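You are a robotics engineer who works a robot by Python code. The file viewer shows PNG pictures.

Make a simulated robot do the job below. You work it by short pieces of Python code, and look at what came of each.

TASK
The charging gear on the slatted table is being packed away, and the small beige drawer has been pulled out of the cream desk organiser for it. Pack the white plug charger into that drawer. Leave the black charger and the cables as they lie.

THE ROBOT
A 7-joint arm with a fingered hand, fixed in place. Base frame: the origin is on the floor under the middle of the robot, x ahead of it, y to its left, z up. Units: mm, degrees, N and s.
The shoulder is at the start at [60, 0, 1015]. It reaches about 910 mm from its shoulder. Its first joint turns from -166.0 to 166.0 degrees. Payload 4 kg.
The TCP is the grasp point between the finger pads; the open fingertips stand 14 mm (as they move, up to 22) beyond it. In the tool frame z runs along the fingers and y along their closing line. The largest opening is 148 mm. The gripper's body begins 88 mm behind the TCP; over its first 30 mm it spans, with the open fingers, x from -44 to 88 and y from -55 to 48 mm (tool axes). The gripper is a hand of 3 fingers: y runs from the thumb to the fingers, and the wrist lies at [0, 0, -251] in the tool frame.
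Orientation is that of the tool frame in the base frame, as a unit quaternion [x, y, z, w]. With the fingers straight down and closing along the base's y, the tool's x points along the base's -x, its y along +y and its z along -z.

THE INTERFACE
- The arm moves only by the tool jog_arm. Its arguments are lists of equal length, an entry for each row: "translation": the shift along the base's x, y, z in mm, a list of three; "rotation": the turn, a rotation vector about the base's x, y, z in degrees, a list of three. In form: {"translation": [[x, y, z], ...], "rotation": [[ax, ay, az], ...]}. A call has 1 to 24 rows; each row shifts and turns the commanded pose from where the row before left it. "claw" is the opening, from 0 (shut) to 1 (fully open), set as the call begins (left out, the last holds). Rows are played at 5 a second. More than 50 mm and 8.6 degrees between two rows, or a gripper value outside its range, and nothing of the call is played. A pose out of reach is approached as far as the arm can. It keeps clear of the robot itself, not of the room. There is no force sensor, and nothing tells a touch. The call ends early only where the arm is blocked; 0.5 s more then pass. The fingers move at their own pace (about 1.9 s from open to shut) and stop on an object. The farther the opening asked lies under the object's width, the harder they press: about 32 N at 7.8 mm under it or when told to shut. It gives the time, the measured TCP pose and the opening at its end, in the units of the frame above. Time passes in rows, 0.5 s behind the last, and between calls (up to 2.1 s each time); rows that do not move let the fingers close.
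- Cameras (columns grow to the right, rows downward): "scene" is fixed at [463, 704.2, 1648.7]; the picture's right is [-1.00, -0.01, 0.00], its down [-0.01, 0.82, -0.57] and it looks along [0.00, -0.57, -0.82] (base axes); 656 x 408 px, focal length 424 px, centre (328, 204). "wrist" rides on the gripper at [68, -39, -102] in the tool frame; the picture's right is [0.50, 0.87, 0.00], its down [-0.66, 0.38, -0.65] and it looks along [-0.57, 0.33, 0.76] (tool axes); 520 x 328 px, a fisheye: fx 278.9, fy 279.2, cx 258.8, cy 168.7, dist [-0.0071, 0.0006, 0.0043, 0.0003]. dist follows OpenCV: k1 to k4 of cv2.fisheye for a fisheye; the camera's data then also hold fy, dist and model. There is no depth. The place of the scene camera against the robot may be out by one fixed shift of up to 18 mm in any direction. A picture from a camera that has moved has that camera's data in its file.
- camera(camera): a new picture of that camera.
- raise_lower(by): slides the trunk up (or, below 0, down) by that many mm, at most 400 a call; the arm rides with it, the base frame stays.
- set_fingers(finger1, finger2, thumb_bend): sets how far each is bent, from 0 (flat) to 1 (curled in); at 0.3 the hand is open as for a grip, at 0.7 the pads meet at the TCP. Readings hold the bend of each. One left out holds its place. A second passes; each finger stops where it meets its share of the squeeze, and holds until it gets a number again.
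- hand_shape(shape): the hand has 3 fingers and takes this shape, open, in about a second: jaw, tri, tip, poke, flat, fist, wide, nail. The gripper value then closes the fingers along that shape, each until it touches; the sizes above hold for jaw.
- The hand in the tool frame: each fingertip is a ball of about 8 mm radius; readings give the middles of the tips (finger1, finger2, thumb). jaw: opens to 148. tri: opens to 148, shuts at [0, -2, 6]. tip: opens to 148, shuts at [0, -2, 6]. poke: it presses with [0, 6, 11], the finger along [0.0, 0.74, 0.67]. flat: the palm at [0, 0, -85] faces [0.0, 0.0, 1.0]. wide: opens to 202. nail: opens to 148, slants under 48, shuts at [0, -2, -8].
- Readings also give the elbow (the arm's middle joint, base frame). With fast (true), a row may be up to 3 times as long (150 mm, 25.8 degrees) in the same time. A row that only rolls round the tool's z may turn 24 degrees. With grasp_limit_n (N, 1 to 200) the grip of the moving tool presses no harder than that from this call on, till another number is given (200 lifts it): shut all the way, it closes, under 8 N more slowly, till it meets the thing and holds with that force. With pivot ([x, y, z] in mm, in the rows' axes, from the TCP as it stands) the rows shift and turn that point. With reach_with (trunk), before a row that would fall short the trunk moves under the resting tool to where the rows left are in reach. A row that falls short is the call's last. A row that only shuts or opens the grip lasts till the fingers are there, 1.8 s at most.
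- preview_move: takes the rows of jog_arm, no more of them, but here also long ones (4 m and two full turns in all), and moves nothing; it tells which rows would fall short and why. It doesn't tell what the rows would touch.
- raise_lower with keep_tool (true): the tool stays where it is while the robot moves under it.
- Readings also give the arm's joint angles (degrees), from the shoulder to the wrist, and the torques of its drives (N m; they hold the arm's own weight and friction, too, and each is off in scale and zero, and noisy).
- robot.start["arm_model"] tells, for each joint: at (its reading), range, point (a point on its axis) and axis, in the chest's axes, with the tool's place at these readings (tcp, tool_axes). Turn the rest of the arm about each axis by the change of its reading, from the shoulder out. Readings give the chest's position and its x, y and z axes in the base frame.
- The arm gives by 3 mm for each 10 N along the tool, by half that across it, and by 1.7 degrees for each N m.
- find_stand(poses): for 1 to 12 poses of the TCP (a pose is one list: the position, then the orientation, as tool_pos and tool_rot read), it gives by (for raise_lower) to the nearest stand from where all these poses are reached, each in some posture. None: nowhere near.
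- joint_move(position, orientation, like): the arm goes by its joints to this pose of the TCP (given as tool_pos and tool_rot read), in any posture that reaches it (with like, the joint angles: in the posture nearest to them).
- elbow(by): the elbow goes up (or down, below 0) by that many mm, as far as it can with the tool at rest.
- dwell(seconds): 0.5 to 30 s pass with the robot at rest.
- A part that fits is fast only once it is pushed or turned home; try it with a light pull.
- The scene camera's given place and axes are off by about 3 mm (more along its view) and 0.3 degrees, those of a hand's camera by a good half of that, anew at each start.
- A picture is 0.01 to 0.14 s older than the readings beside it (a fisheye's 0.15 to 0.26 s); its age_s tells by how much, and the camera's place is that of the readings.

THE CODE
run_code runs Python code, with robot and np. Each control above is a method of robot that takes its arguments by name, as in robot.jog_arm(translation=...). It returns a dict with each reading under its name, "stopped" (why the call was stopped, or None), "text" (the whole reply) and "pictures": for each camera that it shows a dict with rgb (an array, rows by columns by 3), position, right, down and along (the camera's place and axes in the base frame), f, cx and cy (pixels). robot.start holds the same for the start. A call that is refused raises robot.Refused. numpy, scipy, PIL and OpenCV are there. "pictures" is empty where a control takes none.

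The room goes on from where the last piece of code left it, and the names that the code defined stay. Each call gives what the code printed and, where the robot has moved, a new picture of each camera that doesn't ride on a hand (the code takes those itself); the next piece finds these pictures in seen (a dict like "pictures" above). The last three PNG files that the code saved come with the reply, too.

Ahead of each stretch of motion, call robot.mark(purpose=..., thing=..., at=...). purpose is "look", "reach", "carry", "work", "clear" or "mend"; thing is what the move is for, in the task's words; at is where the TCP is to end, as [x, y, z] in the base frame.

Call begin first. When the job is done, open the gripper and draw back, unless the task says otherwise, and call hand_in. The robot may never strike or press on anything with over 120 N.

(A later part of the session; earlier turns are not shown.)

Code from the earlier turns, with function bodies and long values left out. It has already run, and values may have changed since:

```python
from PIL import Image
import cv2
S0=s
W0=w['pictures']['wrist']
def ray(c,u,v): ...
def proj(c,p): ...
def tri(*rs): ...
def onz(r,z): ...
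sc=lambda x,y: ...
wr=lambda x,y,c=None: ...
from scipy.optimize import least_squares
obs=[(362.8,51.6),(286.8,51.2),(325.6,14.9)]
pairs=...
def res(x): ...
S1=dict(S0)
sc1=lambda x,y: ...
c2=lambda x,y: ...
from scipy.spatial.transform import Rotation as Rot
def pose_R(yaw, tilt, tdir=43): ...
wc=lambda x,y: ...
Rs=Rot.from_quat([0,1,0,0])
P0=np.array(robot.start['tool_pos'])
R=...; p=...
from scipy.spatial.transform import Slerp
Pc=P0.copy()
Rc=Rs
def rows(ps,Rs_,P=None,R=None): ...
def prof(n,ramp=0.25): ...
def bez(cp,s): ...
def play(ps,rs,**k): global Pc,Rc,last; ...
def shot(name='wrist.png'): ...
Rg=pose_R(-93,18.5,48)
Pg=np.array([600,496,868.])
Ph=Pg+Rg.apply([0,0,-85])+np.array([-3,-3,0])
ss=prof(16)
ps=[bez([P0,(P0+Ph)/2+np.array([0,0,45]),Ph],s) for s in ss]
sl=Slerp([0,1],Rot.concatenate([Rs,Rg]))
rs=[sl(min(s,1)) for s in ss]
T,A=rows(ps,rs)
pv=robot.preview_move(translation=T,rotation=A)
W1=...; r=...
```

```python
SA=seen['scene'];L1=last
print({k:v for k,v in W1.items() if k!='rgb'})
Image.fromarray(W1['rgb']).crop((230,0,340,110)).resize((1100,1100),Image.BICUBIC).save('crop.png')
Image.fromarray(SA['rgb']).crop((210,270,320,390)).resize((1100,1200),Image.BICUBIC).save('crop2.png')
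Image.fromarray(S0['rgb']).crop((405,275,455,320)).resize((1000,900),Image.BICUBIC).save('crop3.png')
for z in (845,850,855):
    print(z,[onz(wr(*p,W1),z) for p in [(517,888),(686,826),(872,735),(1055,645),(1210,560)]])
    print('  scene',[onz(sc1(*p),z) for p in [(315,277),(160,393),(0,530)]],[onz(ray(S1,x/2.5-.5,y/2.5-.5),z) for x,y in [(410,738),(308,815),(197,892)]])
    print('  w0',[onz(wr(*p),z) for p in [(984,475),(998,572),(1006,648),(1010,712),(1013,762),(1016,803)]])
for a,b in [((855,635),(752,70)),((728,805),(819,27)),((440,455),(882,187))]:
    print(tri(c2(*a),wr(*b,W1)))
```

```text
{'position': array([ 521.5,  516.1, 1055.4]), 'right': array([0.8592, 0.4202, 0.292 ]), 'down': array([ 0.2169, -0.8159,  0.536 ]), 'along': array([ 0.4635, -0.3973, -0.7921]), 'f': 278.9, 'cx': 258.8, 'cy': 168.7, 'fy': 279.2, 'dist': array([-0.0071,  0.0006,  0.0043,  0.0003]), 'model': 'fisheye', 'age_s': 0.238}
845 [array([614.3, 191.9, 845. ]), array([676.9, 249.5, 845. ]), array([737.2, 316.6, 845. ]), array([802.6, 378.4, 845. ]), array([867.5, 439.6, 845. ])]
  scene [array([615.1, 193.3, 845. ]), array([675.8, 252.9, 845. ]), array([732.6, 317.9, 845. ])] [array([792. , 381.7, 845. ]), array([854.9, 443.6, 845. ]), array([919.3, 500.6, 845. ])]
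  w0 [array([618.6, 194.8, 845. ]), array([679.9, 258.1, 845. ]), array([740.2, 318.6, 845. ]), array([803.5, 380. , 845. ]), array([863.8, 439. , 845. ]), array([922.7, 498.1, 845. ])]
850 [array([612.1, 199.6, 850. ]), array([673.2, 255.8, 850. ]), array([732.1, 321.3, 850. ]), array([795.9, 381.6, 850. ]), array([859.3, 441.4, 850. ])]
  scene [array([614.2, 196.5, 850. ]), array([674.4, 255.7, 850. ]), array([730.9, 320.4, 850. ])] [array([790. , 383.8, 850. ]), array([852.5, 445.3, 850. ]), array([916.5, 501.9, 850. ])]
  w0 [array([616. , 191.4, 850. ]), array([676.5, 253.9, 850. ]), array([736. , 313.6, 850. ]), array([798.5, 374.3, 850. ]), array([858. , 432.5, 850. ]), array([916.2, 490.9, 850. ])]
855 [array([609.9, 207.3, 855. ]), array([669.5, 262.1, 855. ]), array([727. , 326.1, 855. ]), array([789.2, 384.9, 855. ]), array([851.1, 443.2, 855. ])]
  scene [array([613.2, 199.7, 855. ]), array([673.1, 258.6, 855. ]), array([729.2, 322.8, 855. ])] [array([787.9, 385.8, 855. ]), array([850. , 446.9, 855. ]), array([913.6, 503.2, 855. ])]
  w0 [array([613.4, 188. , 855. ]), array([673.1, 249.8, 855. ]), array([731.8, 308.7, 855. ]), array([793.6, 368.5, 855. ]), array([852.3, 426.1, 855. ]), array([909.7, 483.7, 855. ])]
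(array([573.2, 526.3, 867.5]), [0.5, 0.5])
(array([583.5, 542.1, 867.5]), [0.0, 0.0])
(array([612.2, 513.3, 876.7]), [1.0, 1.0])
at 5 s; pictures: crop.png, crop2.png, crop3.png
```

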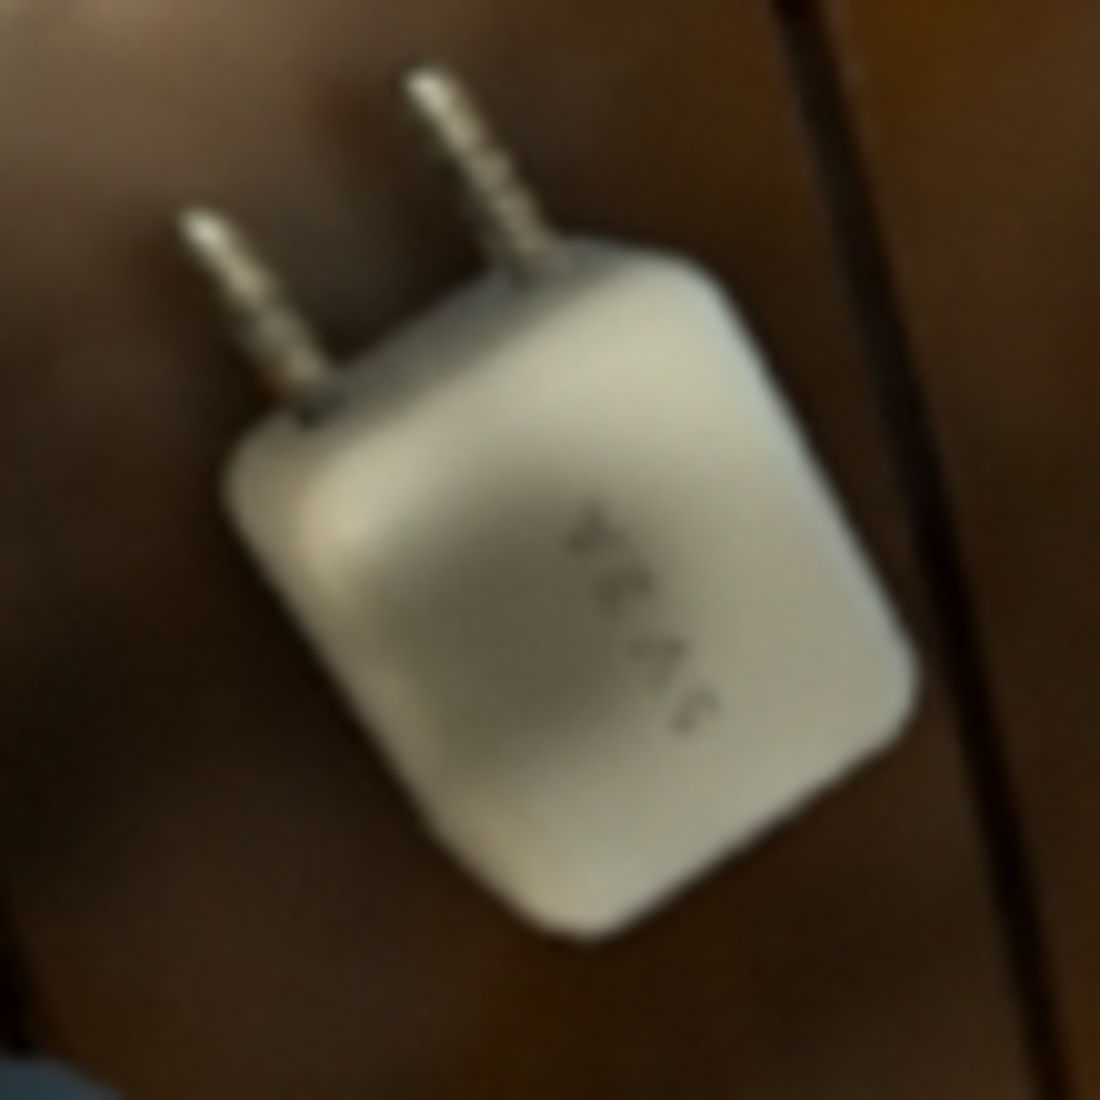

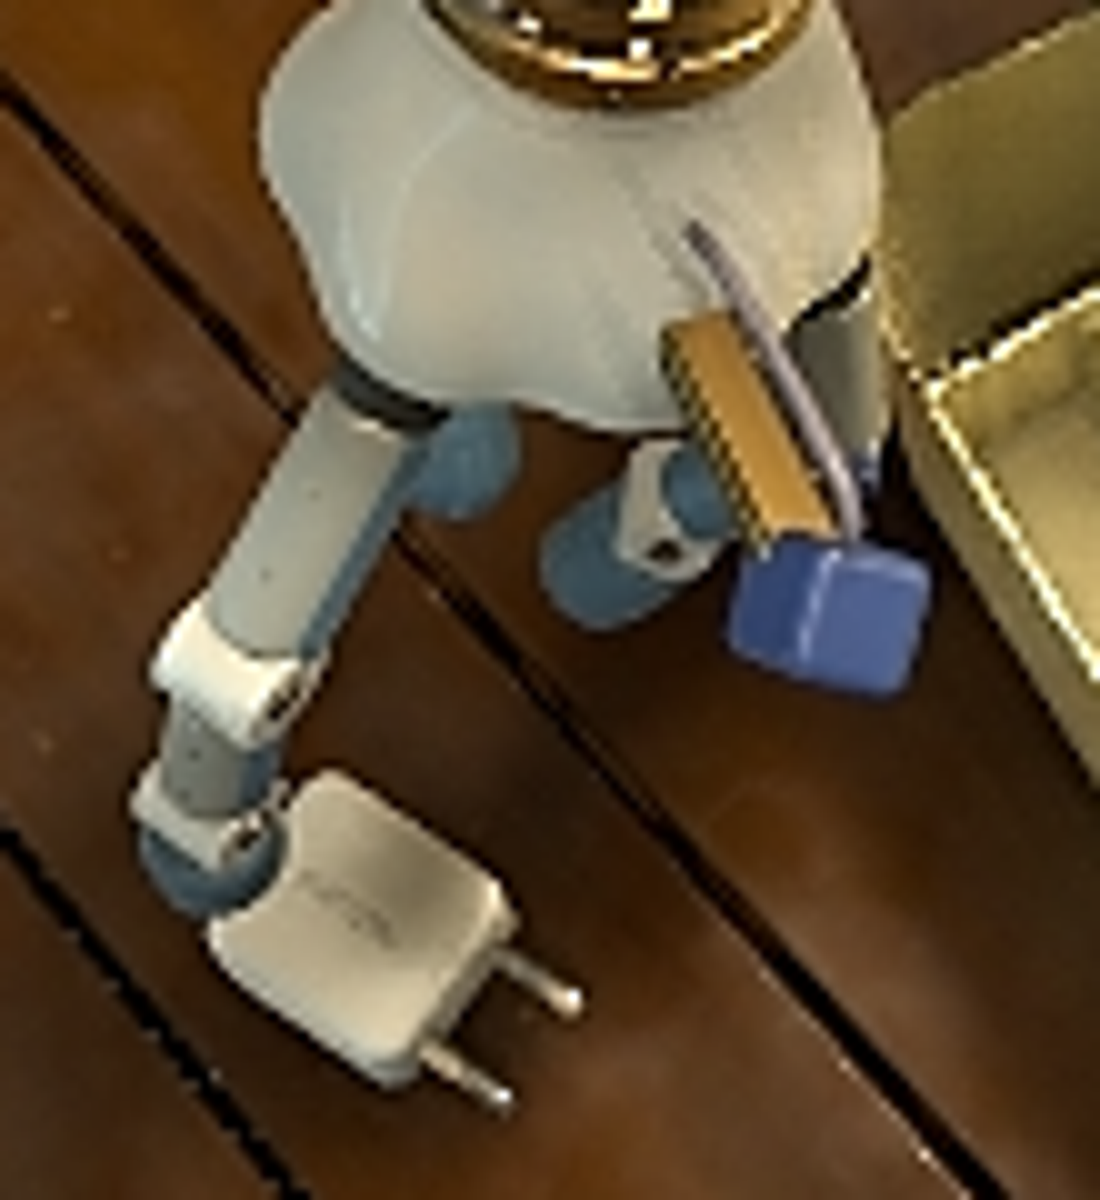

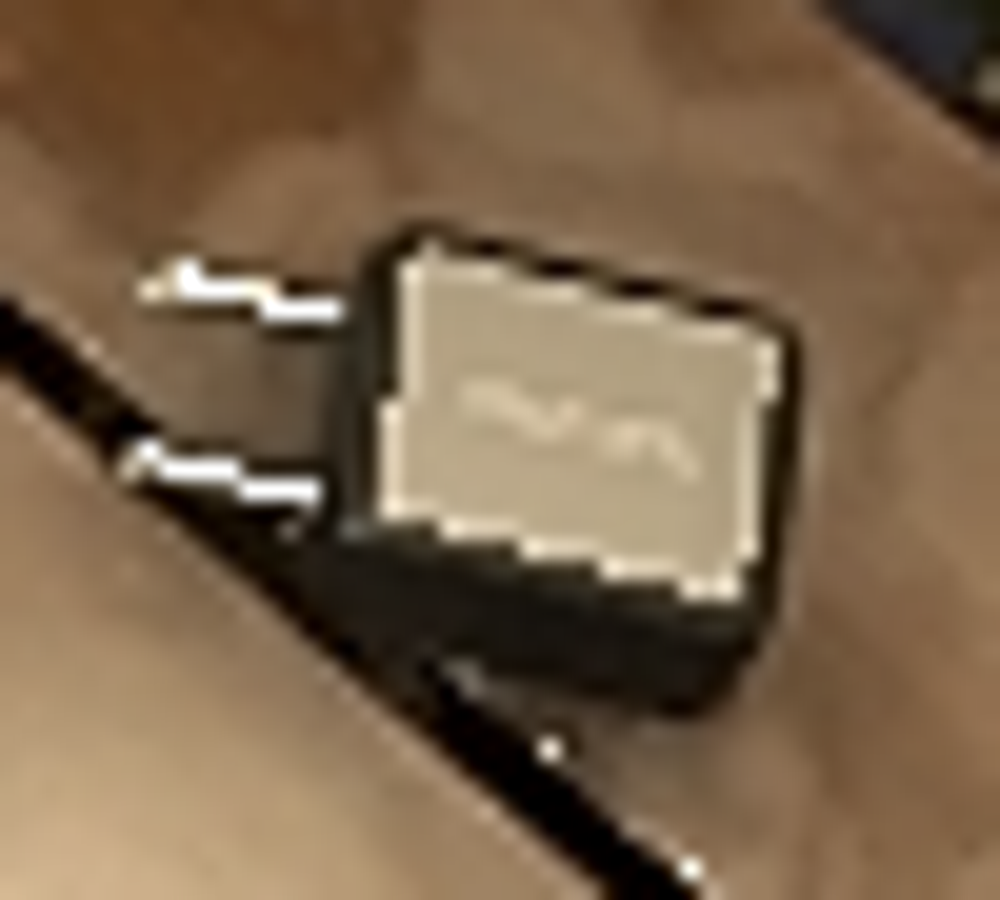

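```python
from scipy.ndimage import map_coordinates
def gray(c): 
    return (c['rgb'].astype(float)/255).mean(2)
def red(c): return c['rgb'][...,0].astype(float)/255
def samp(g,pts): return map_coordinates(g,[pts[:,1],pts[:,0]],order=3,mode='nearest')
def adj(c,dp,dr,local=False):
    c=dict(c);M=np.array([c['right'],c['down'],c['along']]).T
    c['position']=c['position']+(M@dp if local else dp)
    M=M@Rot.from_rotvec(np.radians(dr)).as_matrix()
    c['right'],c['down'],c['along']=M.T;return c
# gap model: point = e + k*sp*n + t*d
e0=np.array([615,195.]);ang=np.radians(44.7);sp=86.5
n=np.array([np.cos(ang),np.sin(ang)]);d=np.array([-n[1],n[0]])
def gap_pts(c,k,ts,z=848,w=5):
    out=[];g=red(c)
    for t in ts:
        p=np.r_[e0+(k-2)*sp*n+t*d,z];q=proj(c,p);q2=proj(c,p+np.r_[d,0]);tt=(q2-q)/np.linalg.norm(q2-q);nn=np.array([-tt[1],tt[0]])
        if not(6<q[0]<g.shape[1]-6 and 3<q[1]<g.shape[0]-3):continue
        o=np.arange(-w,w+.01,.1);pr=sum(samp(g,q+o[:,None]*nn+a*tt) for a in(-2,-1,0,1,2))/5
        i=pr.argmin()
        if i<12 or i>len(o)-12 or pr[i]>0.6*np.median(pr):continue
        wgt=np.clip((pr[i]+np.median(pr))/2-pr,0,None)
        out.append((k,q+nn*(o@wgt/wgt.sum())))
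    return out
G={'S':[],'W0':[],'W1':[]}
for k,ts in [(1,range(210,480,15)),(2,range(15,150,10)),(3,range(15,420,15)),(4,range(15,380,15)),(5,range(15,300,15)),(6,range(15,200,15)),(7,range(15,130,15))]: G['S']+=gap_pts(S1,k,ts,w=4)
for k in range(2,7): G['W0']+=gap_pts(W0,k,range(15,170,15),w=4)
for k,ts in [(3,list(range(20,120,15))+list(range(265,360,8))),(4,list(range(20,80,15))+list(range(210,320,8))),(5,range(20,300,12)),(6,list(range(20,100,15))+list(range(220,290,10))),(7,range(120,260,15))]: G['W1']+=gap_pts(W1,k,ts,w=9)
def draw(c,pts,name,s=3,box=None):
    I=np.array(Image.fromarray(c['rgb']).resize((c['rgb'].shape[1]*s,c['rgb'].shape[0]*s),Image.BICUBIC))
    for p in pts: cv2.circle(I,(int(round((p[0]+.5)*s)),int(round((p[1]+.5)*s))),2,(0,255,0),-1)
    I=Image.fromarray(I)
    if box: I=I.crop([b*s for b in box])
    I.save(name)
def sil(c,cen,rmax,skip=lambda a:False):
    g=c['rgb'][...,1].astype(float)/255;out=[]
    for a in np.arange(0,360,6):
        if skip(a):continue
        u=np.array([np.cos(np.radians(a)),np.sin(np.radians(a))]);o=np.arange(rmax*.45,rmax,.1)
        pr=samp(g,cen+o[:,None]*u);i=np.gradient(pr).argmin();out.append(cen+o[i]*u)
    return out
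silW=sil(W1,np.array([287,58.]),48,lambda a:195<a<285)
silW+=[np.array([x/10+229.5,y/10-.5]) for x,y in [(400,335),(440,305),(245,435),(590,236),(270,412)]]
silS=sil(SA,np.array([246,363.]),20,lambda a:(5<a<25)or(50<a<70)or(175<a<245))
draw(W1,[p for k,p in G['W1']]+silW,'a.png');draw(S0,[p for k,p in G['S']],'b.png',2);draw(SA,silS,'c.png',12,(220,335,280,395))
```

```text
at 5 s; pictures: a.png, b.png, c.png
```

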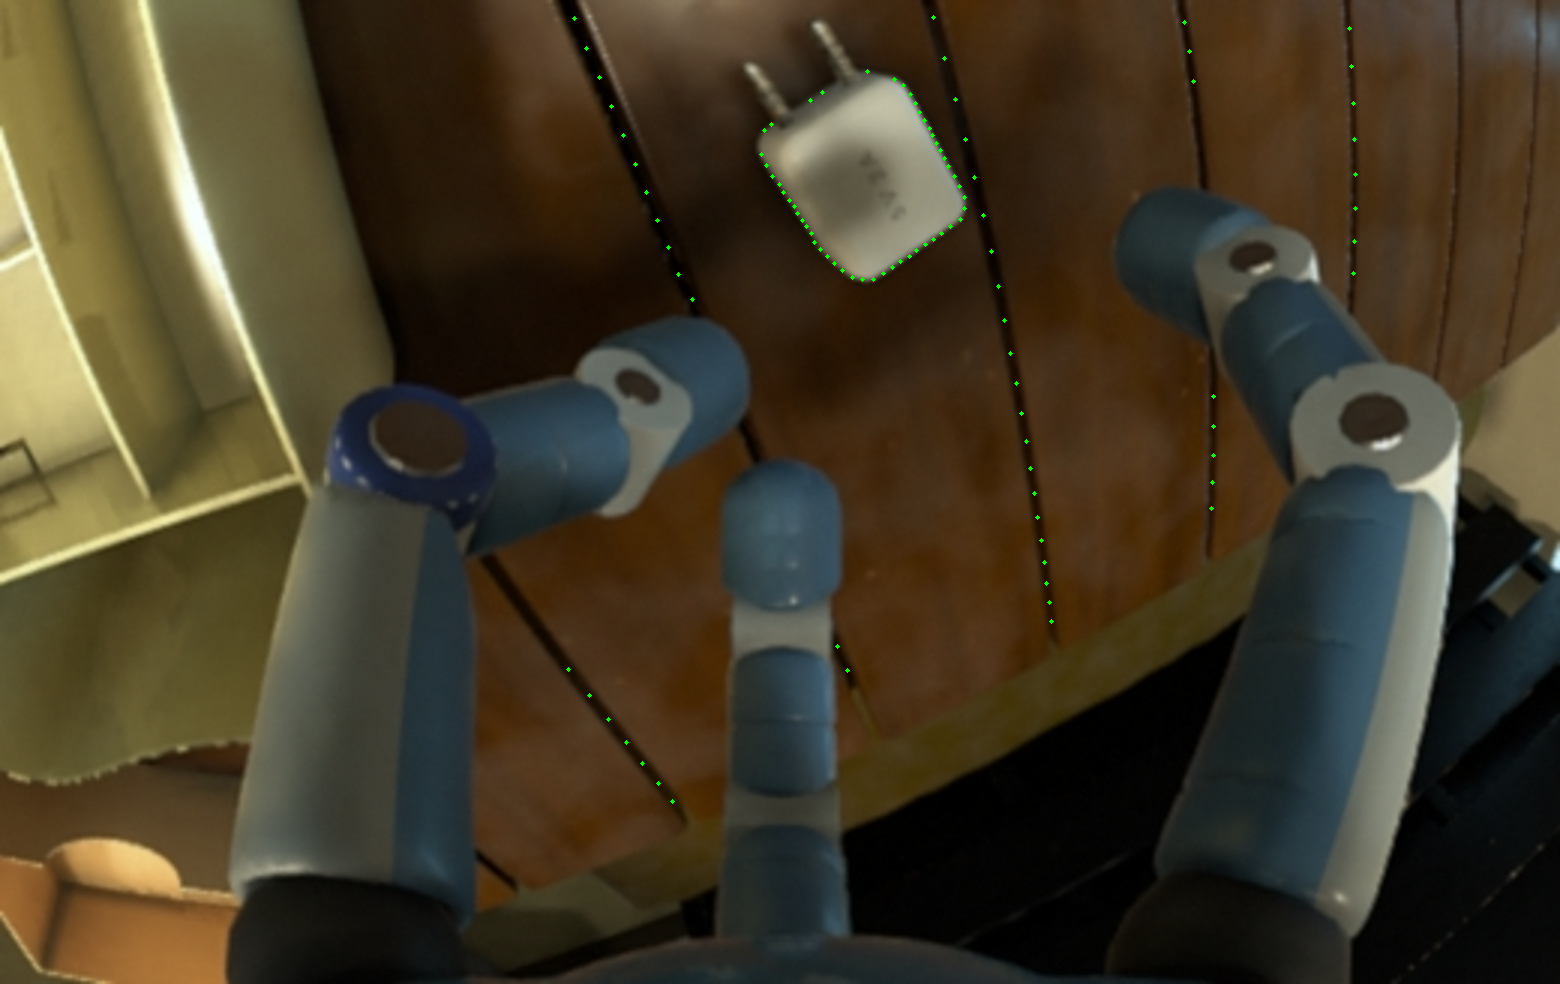

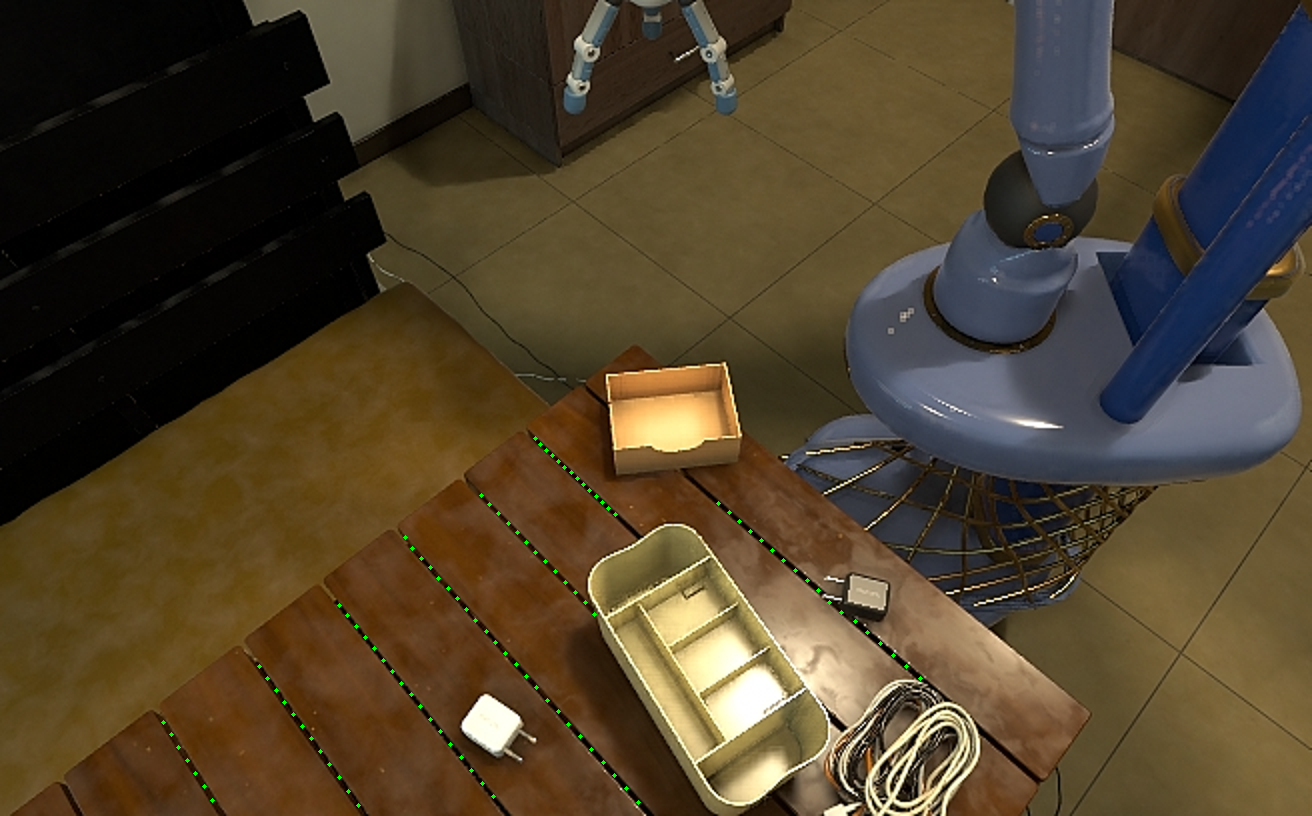

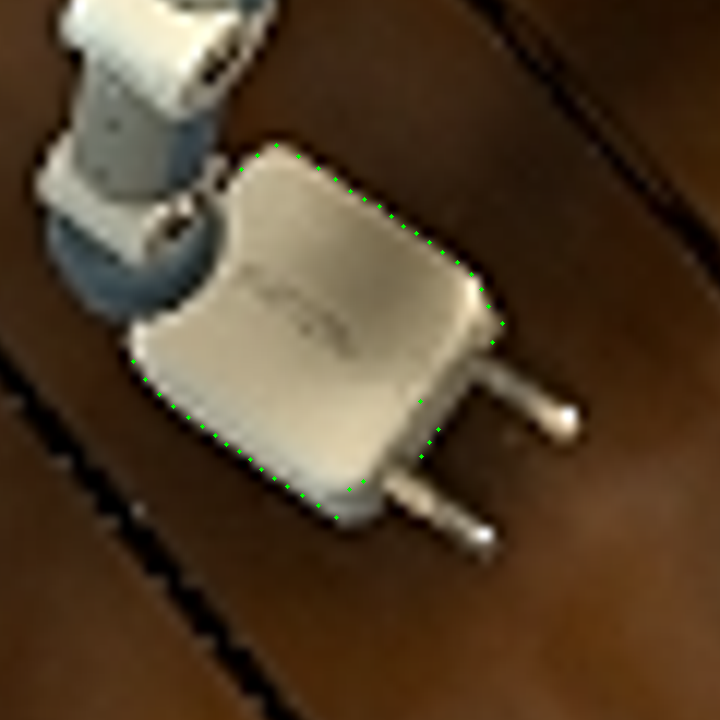

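```python
from scipy.spatial import ConvexHull
def projN(c,P):
    q=(np.array(P,float)-c['position'])@np.array([c['right'],c['down'],c['along']]).T
    if c.get('model')=='fisheye':
        r=np.hypot(q[:,0],q[:,1]); t=np.arctan2(r,q[:,2]); k=c['dist']
        td=t*(1+k[0]*t**2+k[1]*t**4+k[2]*t**6+k[3]*t**8)
        return np.c_[c['cx']+c['f']*td*q[:,0]/r,c['cy']+c['fy']*td*q[:,1]/r]
    return np.c_[c['cx']+c['f']*q[:,0]/q[:,2],c['cy']+c['f']*q[:,1]/q[:,2]]
def rbox_d(P,L,W,H,r):
    q=np.abs(P)-(np.array([L,W,H])/2-r)
    return np.linalg.norm(np.maximum(q,0),axis=-1)+np.minimum(q.max(-1),0)-r
def sil_res(c,pts,cen,Rb,L,W,H,r):
    out=[]
    for p in pts:
        o,dd=ray(c,*p);t0=(cen-o)@dd;t=t0+np.arange(-35,35,.25)
        out.append(rbox_d((o+t[:,None]*dd-cen)@Rb,L,W,H,r).min())
    return np.array(out)
silS2=[p for p in silS if not (abs((p[0]-219.5)*12-420)<8 and abs((p[1]-334.5)*12-402)<8) and not (340<(p[0]-219.5)*12<370 and 470<(p[1]-334.5)*12<495)]
silS2+=[np.array([x/18+219.5,y/18+334.5]) for x,y in [(250,405),(300,320),(218,440)]][:2]
R1=Rot.from_quat(L1['tool_rot']);P1=np.array(L1['tool_pos'])
ft=lambda r_:np.array([[r_[0]*.866,r_[0]*.5,6],[-r_[1]*.866,r_[1]*.5,6],[0,-r_[2],6]])
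tips1=P1+R1.apply(ft([65.5,16.3,15.9]));obs1=[np.array([x/10+209.5,y/10+269.5]) for x,y in [(208,852),(462,462),(600,570)]]
tips0=P0+Rs.apply(ft([82,82.3,82.3]))
pinW=[np.array([x/10+229.5,y/10-.5]) for x,y in [(205,232),(430,92),(318,408),(545,265)]]
pinS=[np.array([x/10+209.5,y/10+269.5]) for x,y in [(565,997),(497,1096)]]
def unpack(x):
    S=adj(S0,x[0:3],x[3:6]);A=adj(W0,x[6:9],x[9:12],True);B=adj(W1,x[6:9],x[9:12],True);return S,A,B
def res(x,parts=False):
    S,A,B=unpack(x);z,a,off,spp=x[12:16];cx,cy,yaw,L,W,H,r,pl,ps_=x[16:25]
    nn=np.array([np.cos(a),np.sin(a)]);R={}
    for nm,c,sg in (('S',S,1.2),('W0',A,2.0),('W1',B,1.0)):
        rr=[]
        for k,p in G[nm]:
            o,dd=ray(c,*p);q=o+dd*(z-o[2])/dd[2];rr.append(((q[:2]-e0)@nn-off-(k-2)*spp)/sg)
        R[nm]=np.array(rr)*.6
    Rb=Rot.from_euler('z',yaw,degrees=True).as_matrix();cen=np.array([cx,cy,z+H/2])
    R['silW']=sil_res(B,silW,cen,Rb,L,W,H,r)/.5
    R['silS']=sil_res(S,silS2,cen,Rb,L,W,H,r)/1.2
    pins=cen+np.array([[L/2+pl,ps_/2,0],[L/2+pl,-ps_/2,0],[L/2,ps_/2,0],[L/2,-ps_/2,0]])@Rb.T
    R['pinW']=((projN(B,pins)-pinW)/np.array([.5,.5,1.2,1.2])[:,None]).ravel();R['pinS']=(projN(S,pins[:2])-pinS).ravel()/.5
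    R['logo']=np.r_[(projN(B,[cen+[0,0,H/2]])[0]-[229.5+64.0,61.5])/1.5]
    R['t0']=(projN(S,tips0)-obs).ravel()/.8;R['t1']=(projN(S,tips1)-obs1).ravel()/.8
    R['pr']=np.r_[x[0:3]/10,x[3:6]/.3,x[6:9]/1.5,x[9:12]/.2,(ps_-19)/.5]
    pp=[]
    for a_,b_ in pairs[1:4]:
        o1,d1=ray(S,a_[0]/5+199.5,a_[1]/5+159.5);o2,d2=wr(*b_,A);n_=np.cross(d1,d2);pp.append((o1-o2)@n_/np.linalg.norm(n_)/2)
    R['pp']=np.array(pp)
    return R if parts else np.concatenate(list(R.values()))
x0=np.r_[3,0,-15,np.zeros(9),849,ang,0,86.5,611,513,147,42,36,24,4,17,19]
f=least_squares(res,x0,loss='soft_l1',diff_step=None,x_scale=1.0)
X=f.x;cov=np.linalg.inv(f.jac.T@f.jac)
for nm,v,sd in zip('sx sy sz sa sb sc wx wy wz wa wb wc z ang off sp cx cy yaw L W H r pl ps'.split(),X,np.sqrt(np.diag(cov))):print(nm,round(v,2),'+-',round(sd,2))
for k,v in res(X,True).items():print(k,np.sqrt((v**2).mean()).round(2),v.round(1) if len(v)<14 else '')
S2,A2,B2=unpack(X)
print(projN(B2,tips1)*3+1.5,projN(A2,tips0)*3+1.5)
```

```text
sx 0.18 +- 2.88
sy -1.11 +- 2.74
sz -15.69 +- 3.39
sa -0.05 +- 0.25
sb -0.16 +- 0.2
sc -0.12 +- 0.13
wx -1.46 +- 1.1
wy 0.98 +- 1.16
wz 0.05 +- 1.22
wa -0.09 +- 0.16
wb 0.0 +- 0.14
wc -0.07 +- 0.16
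z 851.55 +- 2.13
ang 0.78 +- 0.0
off -0.05 +- 0.84
sp 85.69 +- 0.4
cx 610.2 +- 1.02
cy 513.01 +- 0.85
yaw 148.43 +- 0.34
L 43.36 +- 0.76
W 36.35 +- 0.46
H 26.7 +- 1.06
r 6.85 +- 0.76
pl 15.65 +- 0.42
ps 19.02 +- 0.34
S 0.22 
W0 0.2 [-0.3 -0.3 -0.2 -0.2 -0.2 -0.2 -0.1 -0.1 -0.2]
W1 0.11 
silW 0.28 
silS 0.21 
pinW 0.35 [ 0.1  0.3  0.1 -0.3  0.4  0.4 -0.4  0.5]
pinS 0.13 [-0.   0.2  0.2  0. ]
logo 0.47 [ 0.6 -0.2]
t0 0.52 [-0.7  0.3  0.9  0.3  0.3 -0.4]
t1 1.55 [ 3.3 -1.1  0.7  1.1 -0.2 -0.5]
pr 0.6 [ 0.  -0.1 -1.6 -0.2 -0.5 -0.4 -1.   0.7  0.  -0.5  0.  -0.4  0. ]
pp 1.15 [-0.5 -1.8 -0.7]
[[1159.48969285  251.4720649 ]
 [ 777.09906087  502.69230873]
 [ 687.3469072   383.14519533]] [[1261.54849891  210.60222228]
 [ 784.73993989  721.93848876]
 [ 310.09933463  206.38302274]]
at 5 s; pictures: none, as the robot has not moved
```

```python
def grasp_pose(cx,cy,yaw,Wd,zt,tilt,tdir=46,gap=2.5,clear=1.5):
    u=np.array([np.cos(np.radians(yaw-90)),np.sin(np.radians(yaw-90)),0])
    T=ft([45,16,16]);yy=yaw-90-150
    for _ in range(5):
        R=pose_R(yy,tilt,tdir);v=R.apply(T[2]-T[1]);yy+=yaw-np.degrees(np.arctan2(v[1],v[0]))
    t=R.apply(T);M=(t[1]+t[2])/2
    P=np.array([cx,cy,0])-(Wd/2+8+gap)*u-M
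    v=np.array([-u[1],u[0],0])
    P-=v*((P+(t[0]+M)/2-[cx,cy,0])@v)
    P[2]=zt+8+clear-t[1:,2].min()
    return P,R
for tilt in (16.5,17,17.5,18):
    P,R=grasp_pose(X[16],X[17],X[18],X[20],X[12],tilt)
    T,A=rows([P],[R]);w=P+R.apply([0,0,-251])
    print(tilt,P.round(1),np.linalg.norm(w-[60,0,1013.6]).round(1),(P+R.apply(ft([45,16,16]))).round(1).tolist(),robot.preview_move(translation=T,rotation=A)['text'][:150])
w=Pc+Rc.apply([0,0,-251]);print(np.linalg.norm(w-[60,0,1013.6]))
# hand clearance from the organiser's near rim
P,R=grasp_pose(X[16],X[17],X[18],X[20],X[12],17.5)
for nm,q,rad in [('thumb knuckle',[0,-52,-38],13),('thumb base',[0,-35,-90],15),('f2 knuckle',[-45,26,-38],13),('body',[0,0,-110],50),('cam',[68,-39,-102],22)]:
    p=P+R.apply(q);print(nm,p.round(),round((p[:2]-[509,446])@np.array([.85,.527])-rad))
```

```text
16.5 [598.3 493.7 869.9] 666.4 [[621.4, 532.2, 876.6], [607.4, 481.1, 862.8], [583.8, 495.6, 861.1]] every row is in reach
fingertips at the last pose, as now bent (base frame): [[632.0, 548.0, 884.0], [607.0, 480.0, 864.0], [585.0, 495.0, 862.0]]
17 [598.3 493.7 870. ] 664.2 [[621.4, 532.1, 877.1], [607.4, 481.1, 862.9], [583.8, 495.6, 861.1]] every row is in reach
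fingertips at the last pose, as now bent (base frame): [[631.0, 548.0, 885.0], [607.0, 480.0, 864.0], [585.0, 495.0, 862.0]]
17.5 [598.3 493.6 870.1] 662.0 [[621.3, 532.0, 877.5], [607.4, 481.1, 862.9], [583.9, 495.5, 861.1]] every row is in reach
fingertips at the last pose, as now bent (base frame): [[631.0, 548.0, 886.0], [607.0, 480.0, 864.0], [585.0, 495.0, 862.0]]
18 [598.2 493.5 870.1] 659.8 [[621.2, 531.9, 878.0], [607.4, 481.1, 863.0], [583.9, 495.5, 861.1]] every row is in reach
fingertips at the last pose, as now bent (base frame): [[631.0, 548.0, 886.0], [607.0, 480.0, 864.0], [585.0, 495.0, 862.0]]
646.5196275770269
thumb knuckle [539. 487. 896.] 35
thumb base [545. 476. 949.] 31
f2 knuckle [616. 440. 902.] 75
body [575. 470. 975.] 19
cam [538. 539. 974.] 52
at 5 s; pictures: scene
```

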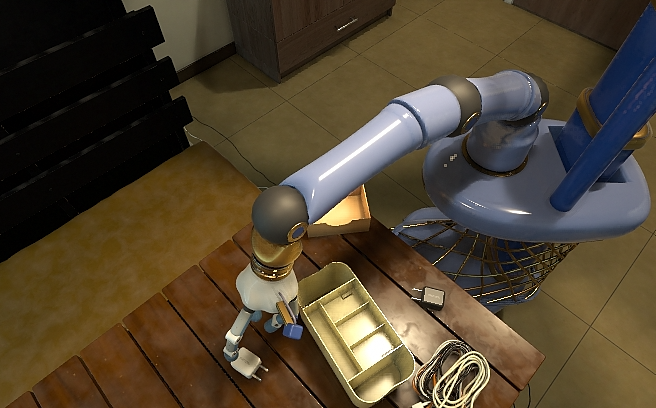

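```python
Pg,Rg=grasp_pose(X[16],X[17],X[18],X[20],X[12],18)
Pm=Pg+Rg.apply([0,0,-16])
ss=prof(5,.35);sl=Slerp([0,1],Rot.concatenate([Rc,Rg]))
robot.mark(purpose='reach',thing='white plug charger',at=[float(v) for v in Pg])
L2=play([Pc+(Pm-Pc)*s for s in ss],[sl(min(s,1)) for s in ss],grasp_limit_n=20)
W2=shot()
print({k:v for k,v in W2.items() if k!='rgb'})
def box_pts(cen,Rb,L,W,H,r,c):
    dirs=np.array([[np.cos(a)*np.cos(b),np.sin(a)*np.cos(b),np.sin(b)] for a in np.arange(0,6.28,.2) for b in np.arange(-1.5,1.51,.2)])
    P=np.sign(dirs)*(np.array([L,W,H])/2-r)+dirs*r
    q=projN(c,cen+P@Rb.T);return q[ConvexHull(q).vertices]
B3=adj(W2,X[6:9],X[9:12],True)
Rb=Rot.from_euler('z',X[18],degrees=True).as_matrix();cen=np.array([X[16],X[17],X[12]+X[21]/2])
draw(W2,box_pts(cen,Rb,*X[19:23],B3),'a.png')
```

```text
t: 6.4
tool_pos: [595.2, 489.4, 885.9]
tool_rot: [0.705, 0.691, 0.158, -0.005]
finger_gap: 59.4
shape: fingers
bend: [0.39, 0.66, 0.66]
fingertips: [[56.9, 33.2, 4.2], [-13.9, 7.7, 5.6], [0.6, -15.9, 6.0]]
joint angles: [-43.0, 65.3, -3.8, 30.8, 5.2, 65.8, 41.6]
joint torques: [0.01, -20.64, -0.37, -6.48, 0.05, -0.39, -0.01]
elbow: [297.0, 216.4, 1123.1]
joints allow a turn about the tool's z of: [140.0, -220.0]
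trunk travel left (down, up): [-450.0, 140.0]
chest position: [0.1, 0.5, 1013.4]
chest axes: [[1.0, 0.0, -0.0002], [0.0, 1.0, -0.0003], [0.0002, 0.0003, 1.0]]
cmd [594.8 490.  885.3] err [ 0.4 -0.6  0.6] [ 0.24 -0.04 -0.18]
{'position': array([535.2, 534.4, 989.8]), 'right': array([0.8417, 0.4503, 0.2979]), 'down': array([ 0.2334, -0.801 ,  0.5513]), 'along': array([ 0.4869, -0.3945, -0.7793]), 'f': 278.9, 'cx': 258.8, 'cy': 168.7, 'fy': 279.2, 'dist': array([-0.0071,  0.0006,  0.0043,  0.0003]), 'model': 'fisheye', 'age_s': 0.242}
at 6 s; pictures: scene, wrist.png, a.png
```

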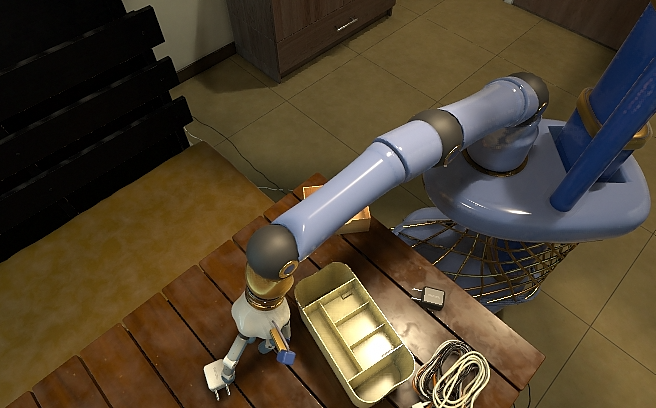

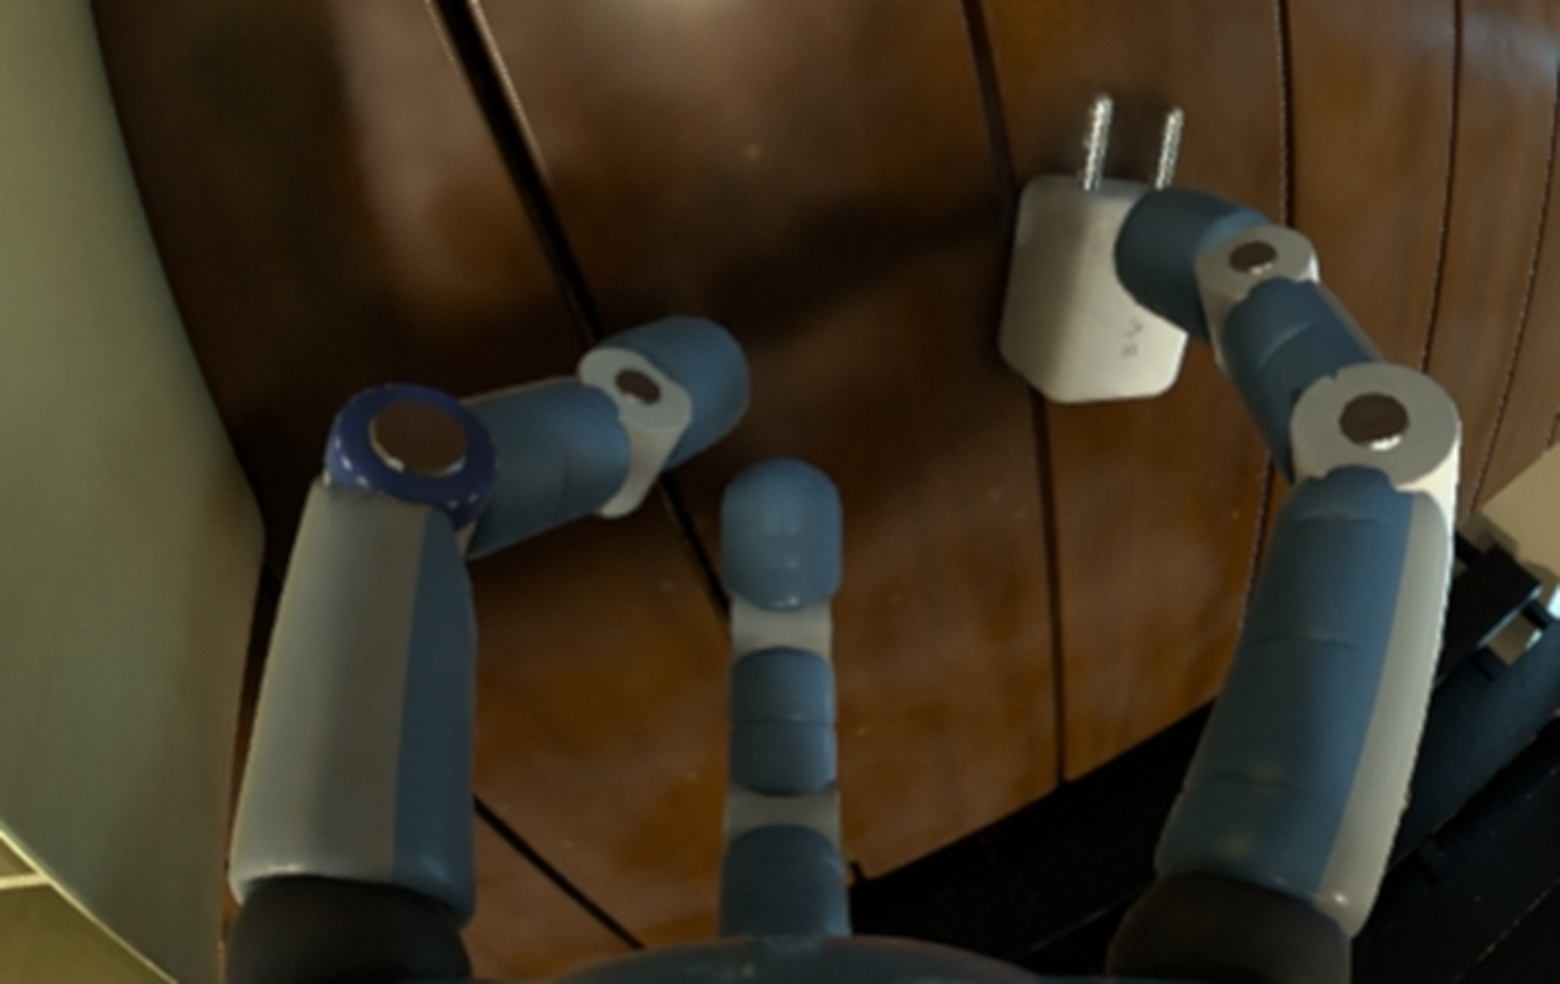

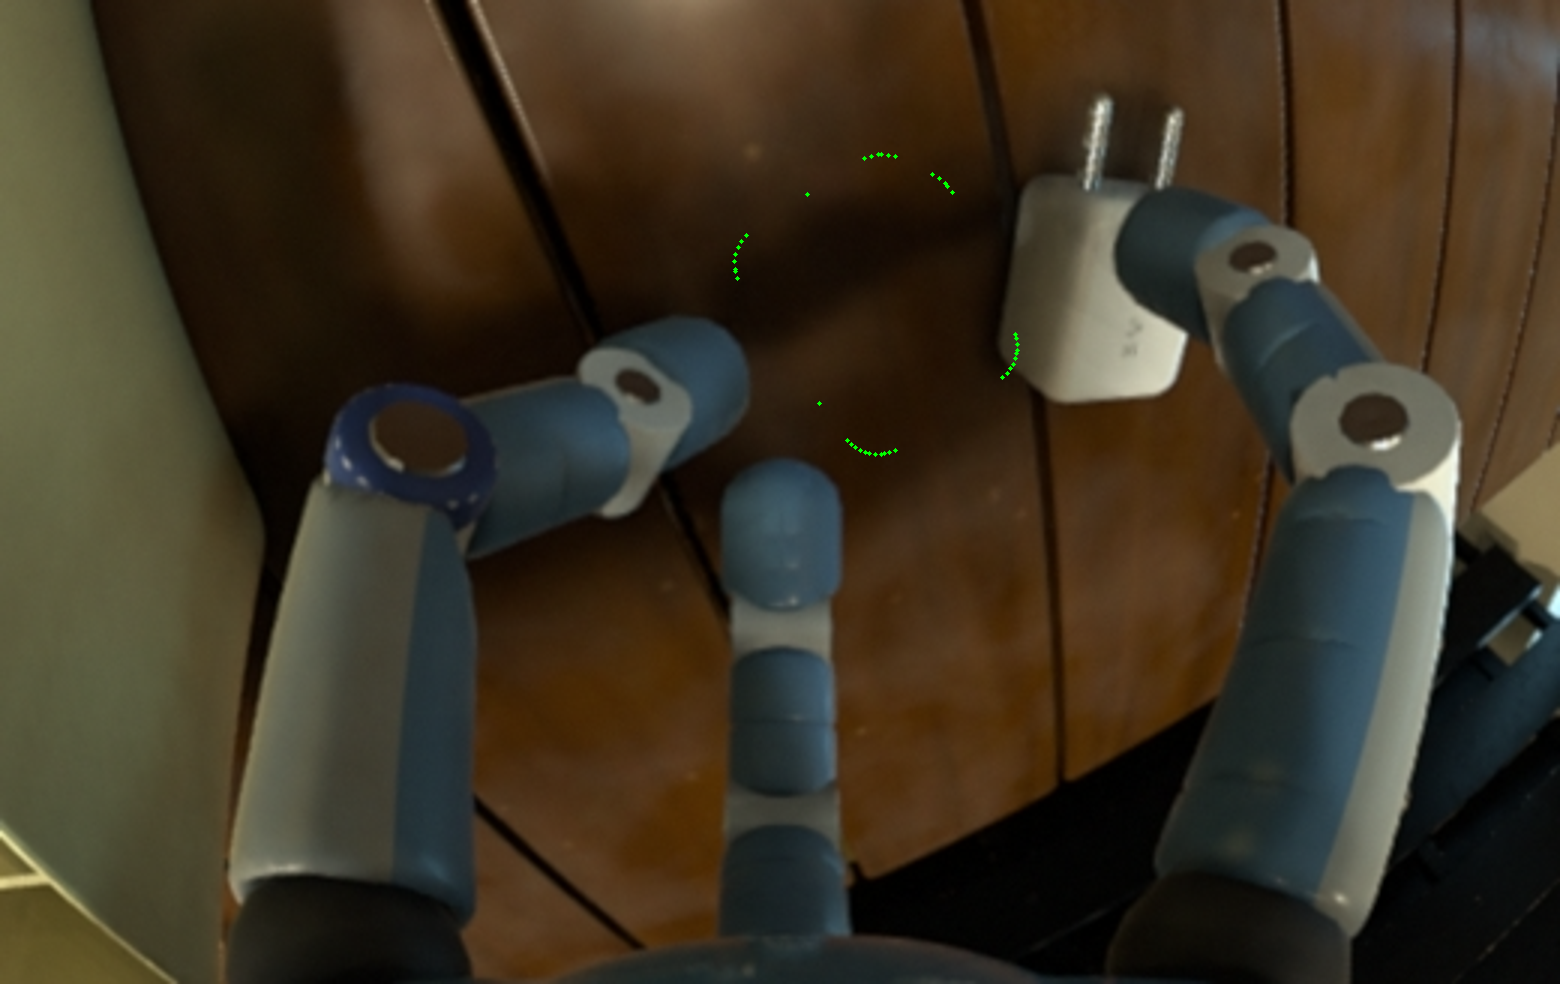

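```python
SB=seen['scene']
Image.fromarray(W2['rgb']).crop((320,20,430,145)).resize((1100,1250),Image.BICUBIC).save('crop.png')
Image.fromarray(SB['rgb']).crop((190,345,250,405)).resize((1080,1080),Image.BICUBIC).save('crop2.png')
G['W2']=[]
for k,ts in [(3,range(60,110,10)),(4,list(range(150,180,8))+list(range(250,330,6))),(5,list(range(20,200,12))+list(range(255,300,6))),(6,list(range(60,110,15))+list(range(230,290,8))),(7,range(170,260,12))]: G['W2']+=gap_pts(B3,k,ts,z=X[12],w=9)
draw(W2,[p for k,p in G['W2']],'a.png')
nn=np.array([np.cos(X[13]),np.sin(X[13])])
for z in (848,851.5,855):
    print(z,[round(np.mean([(onz(ray(B3,*p),z)[:2]-e0)@nn-X[14]-(k-2)*X[15] for k,p in G['W2'] if k==kk]),1) for kk in (3,4,5,6,7)])
```

```text
848 [np.float64(1.7), np.float64(2.5), np.float64(2.0), np.float64(2.4), np.float64(2.9)]
851.5 [np.float64(4.0), np.float64(2.7), np.float64(0.1), np.float64(-1.7), np.float64(-3.3)]
855 [np.float64(6.3), np.float64(2.9), np.float64(-1.8), np.float64(-5.7), np.float64(-9.4)]
at 6 s; pictures: crop.png, crop2.png, a.png
```

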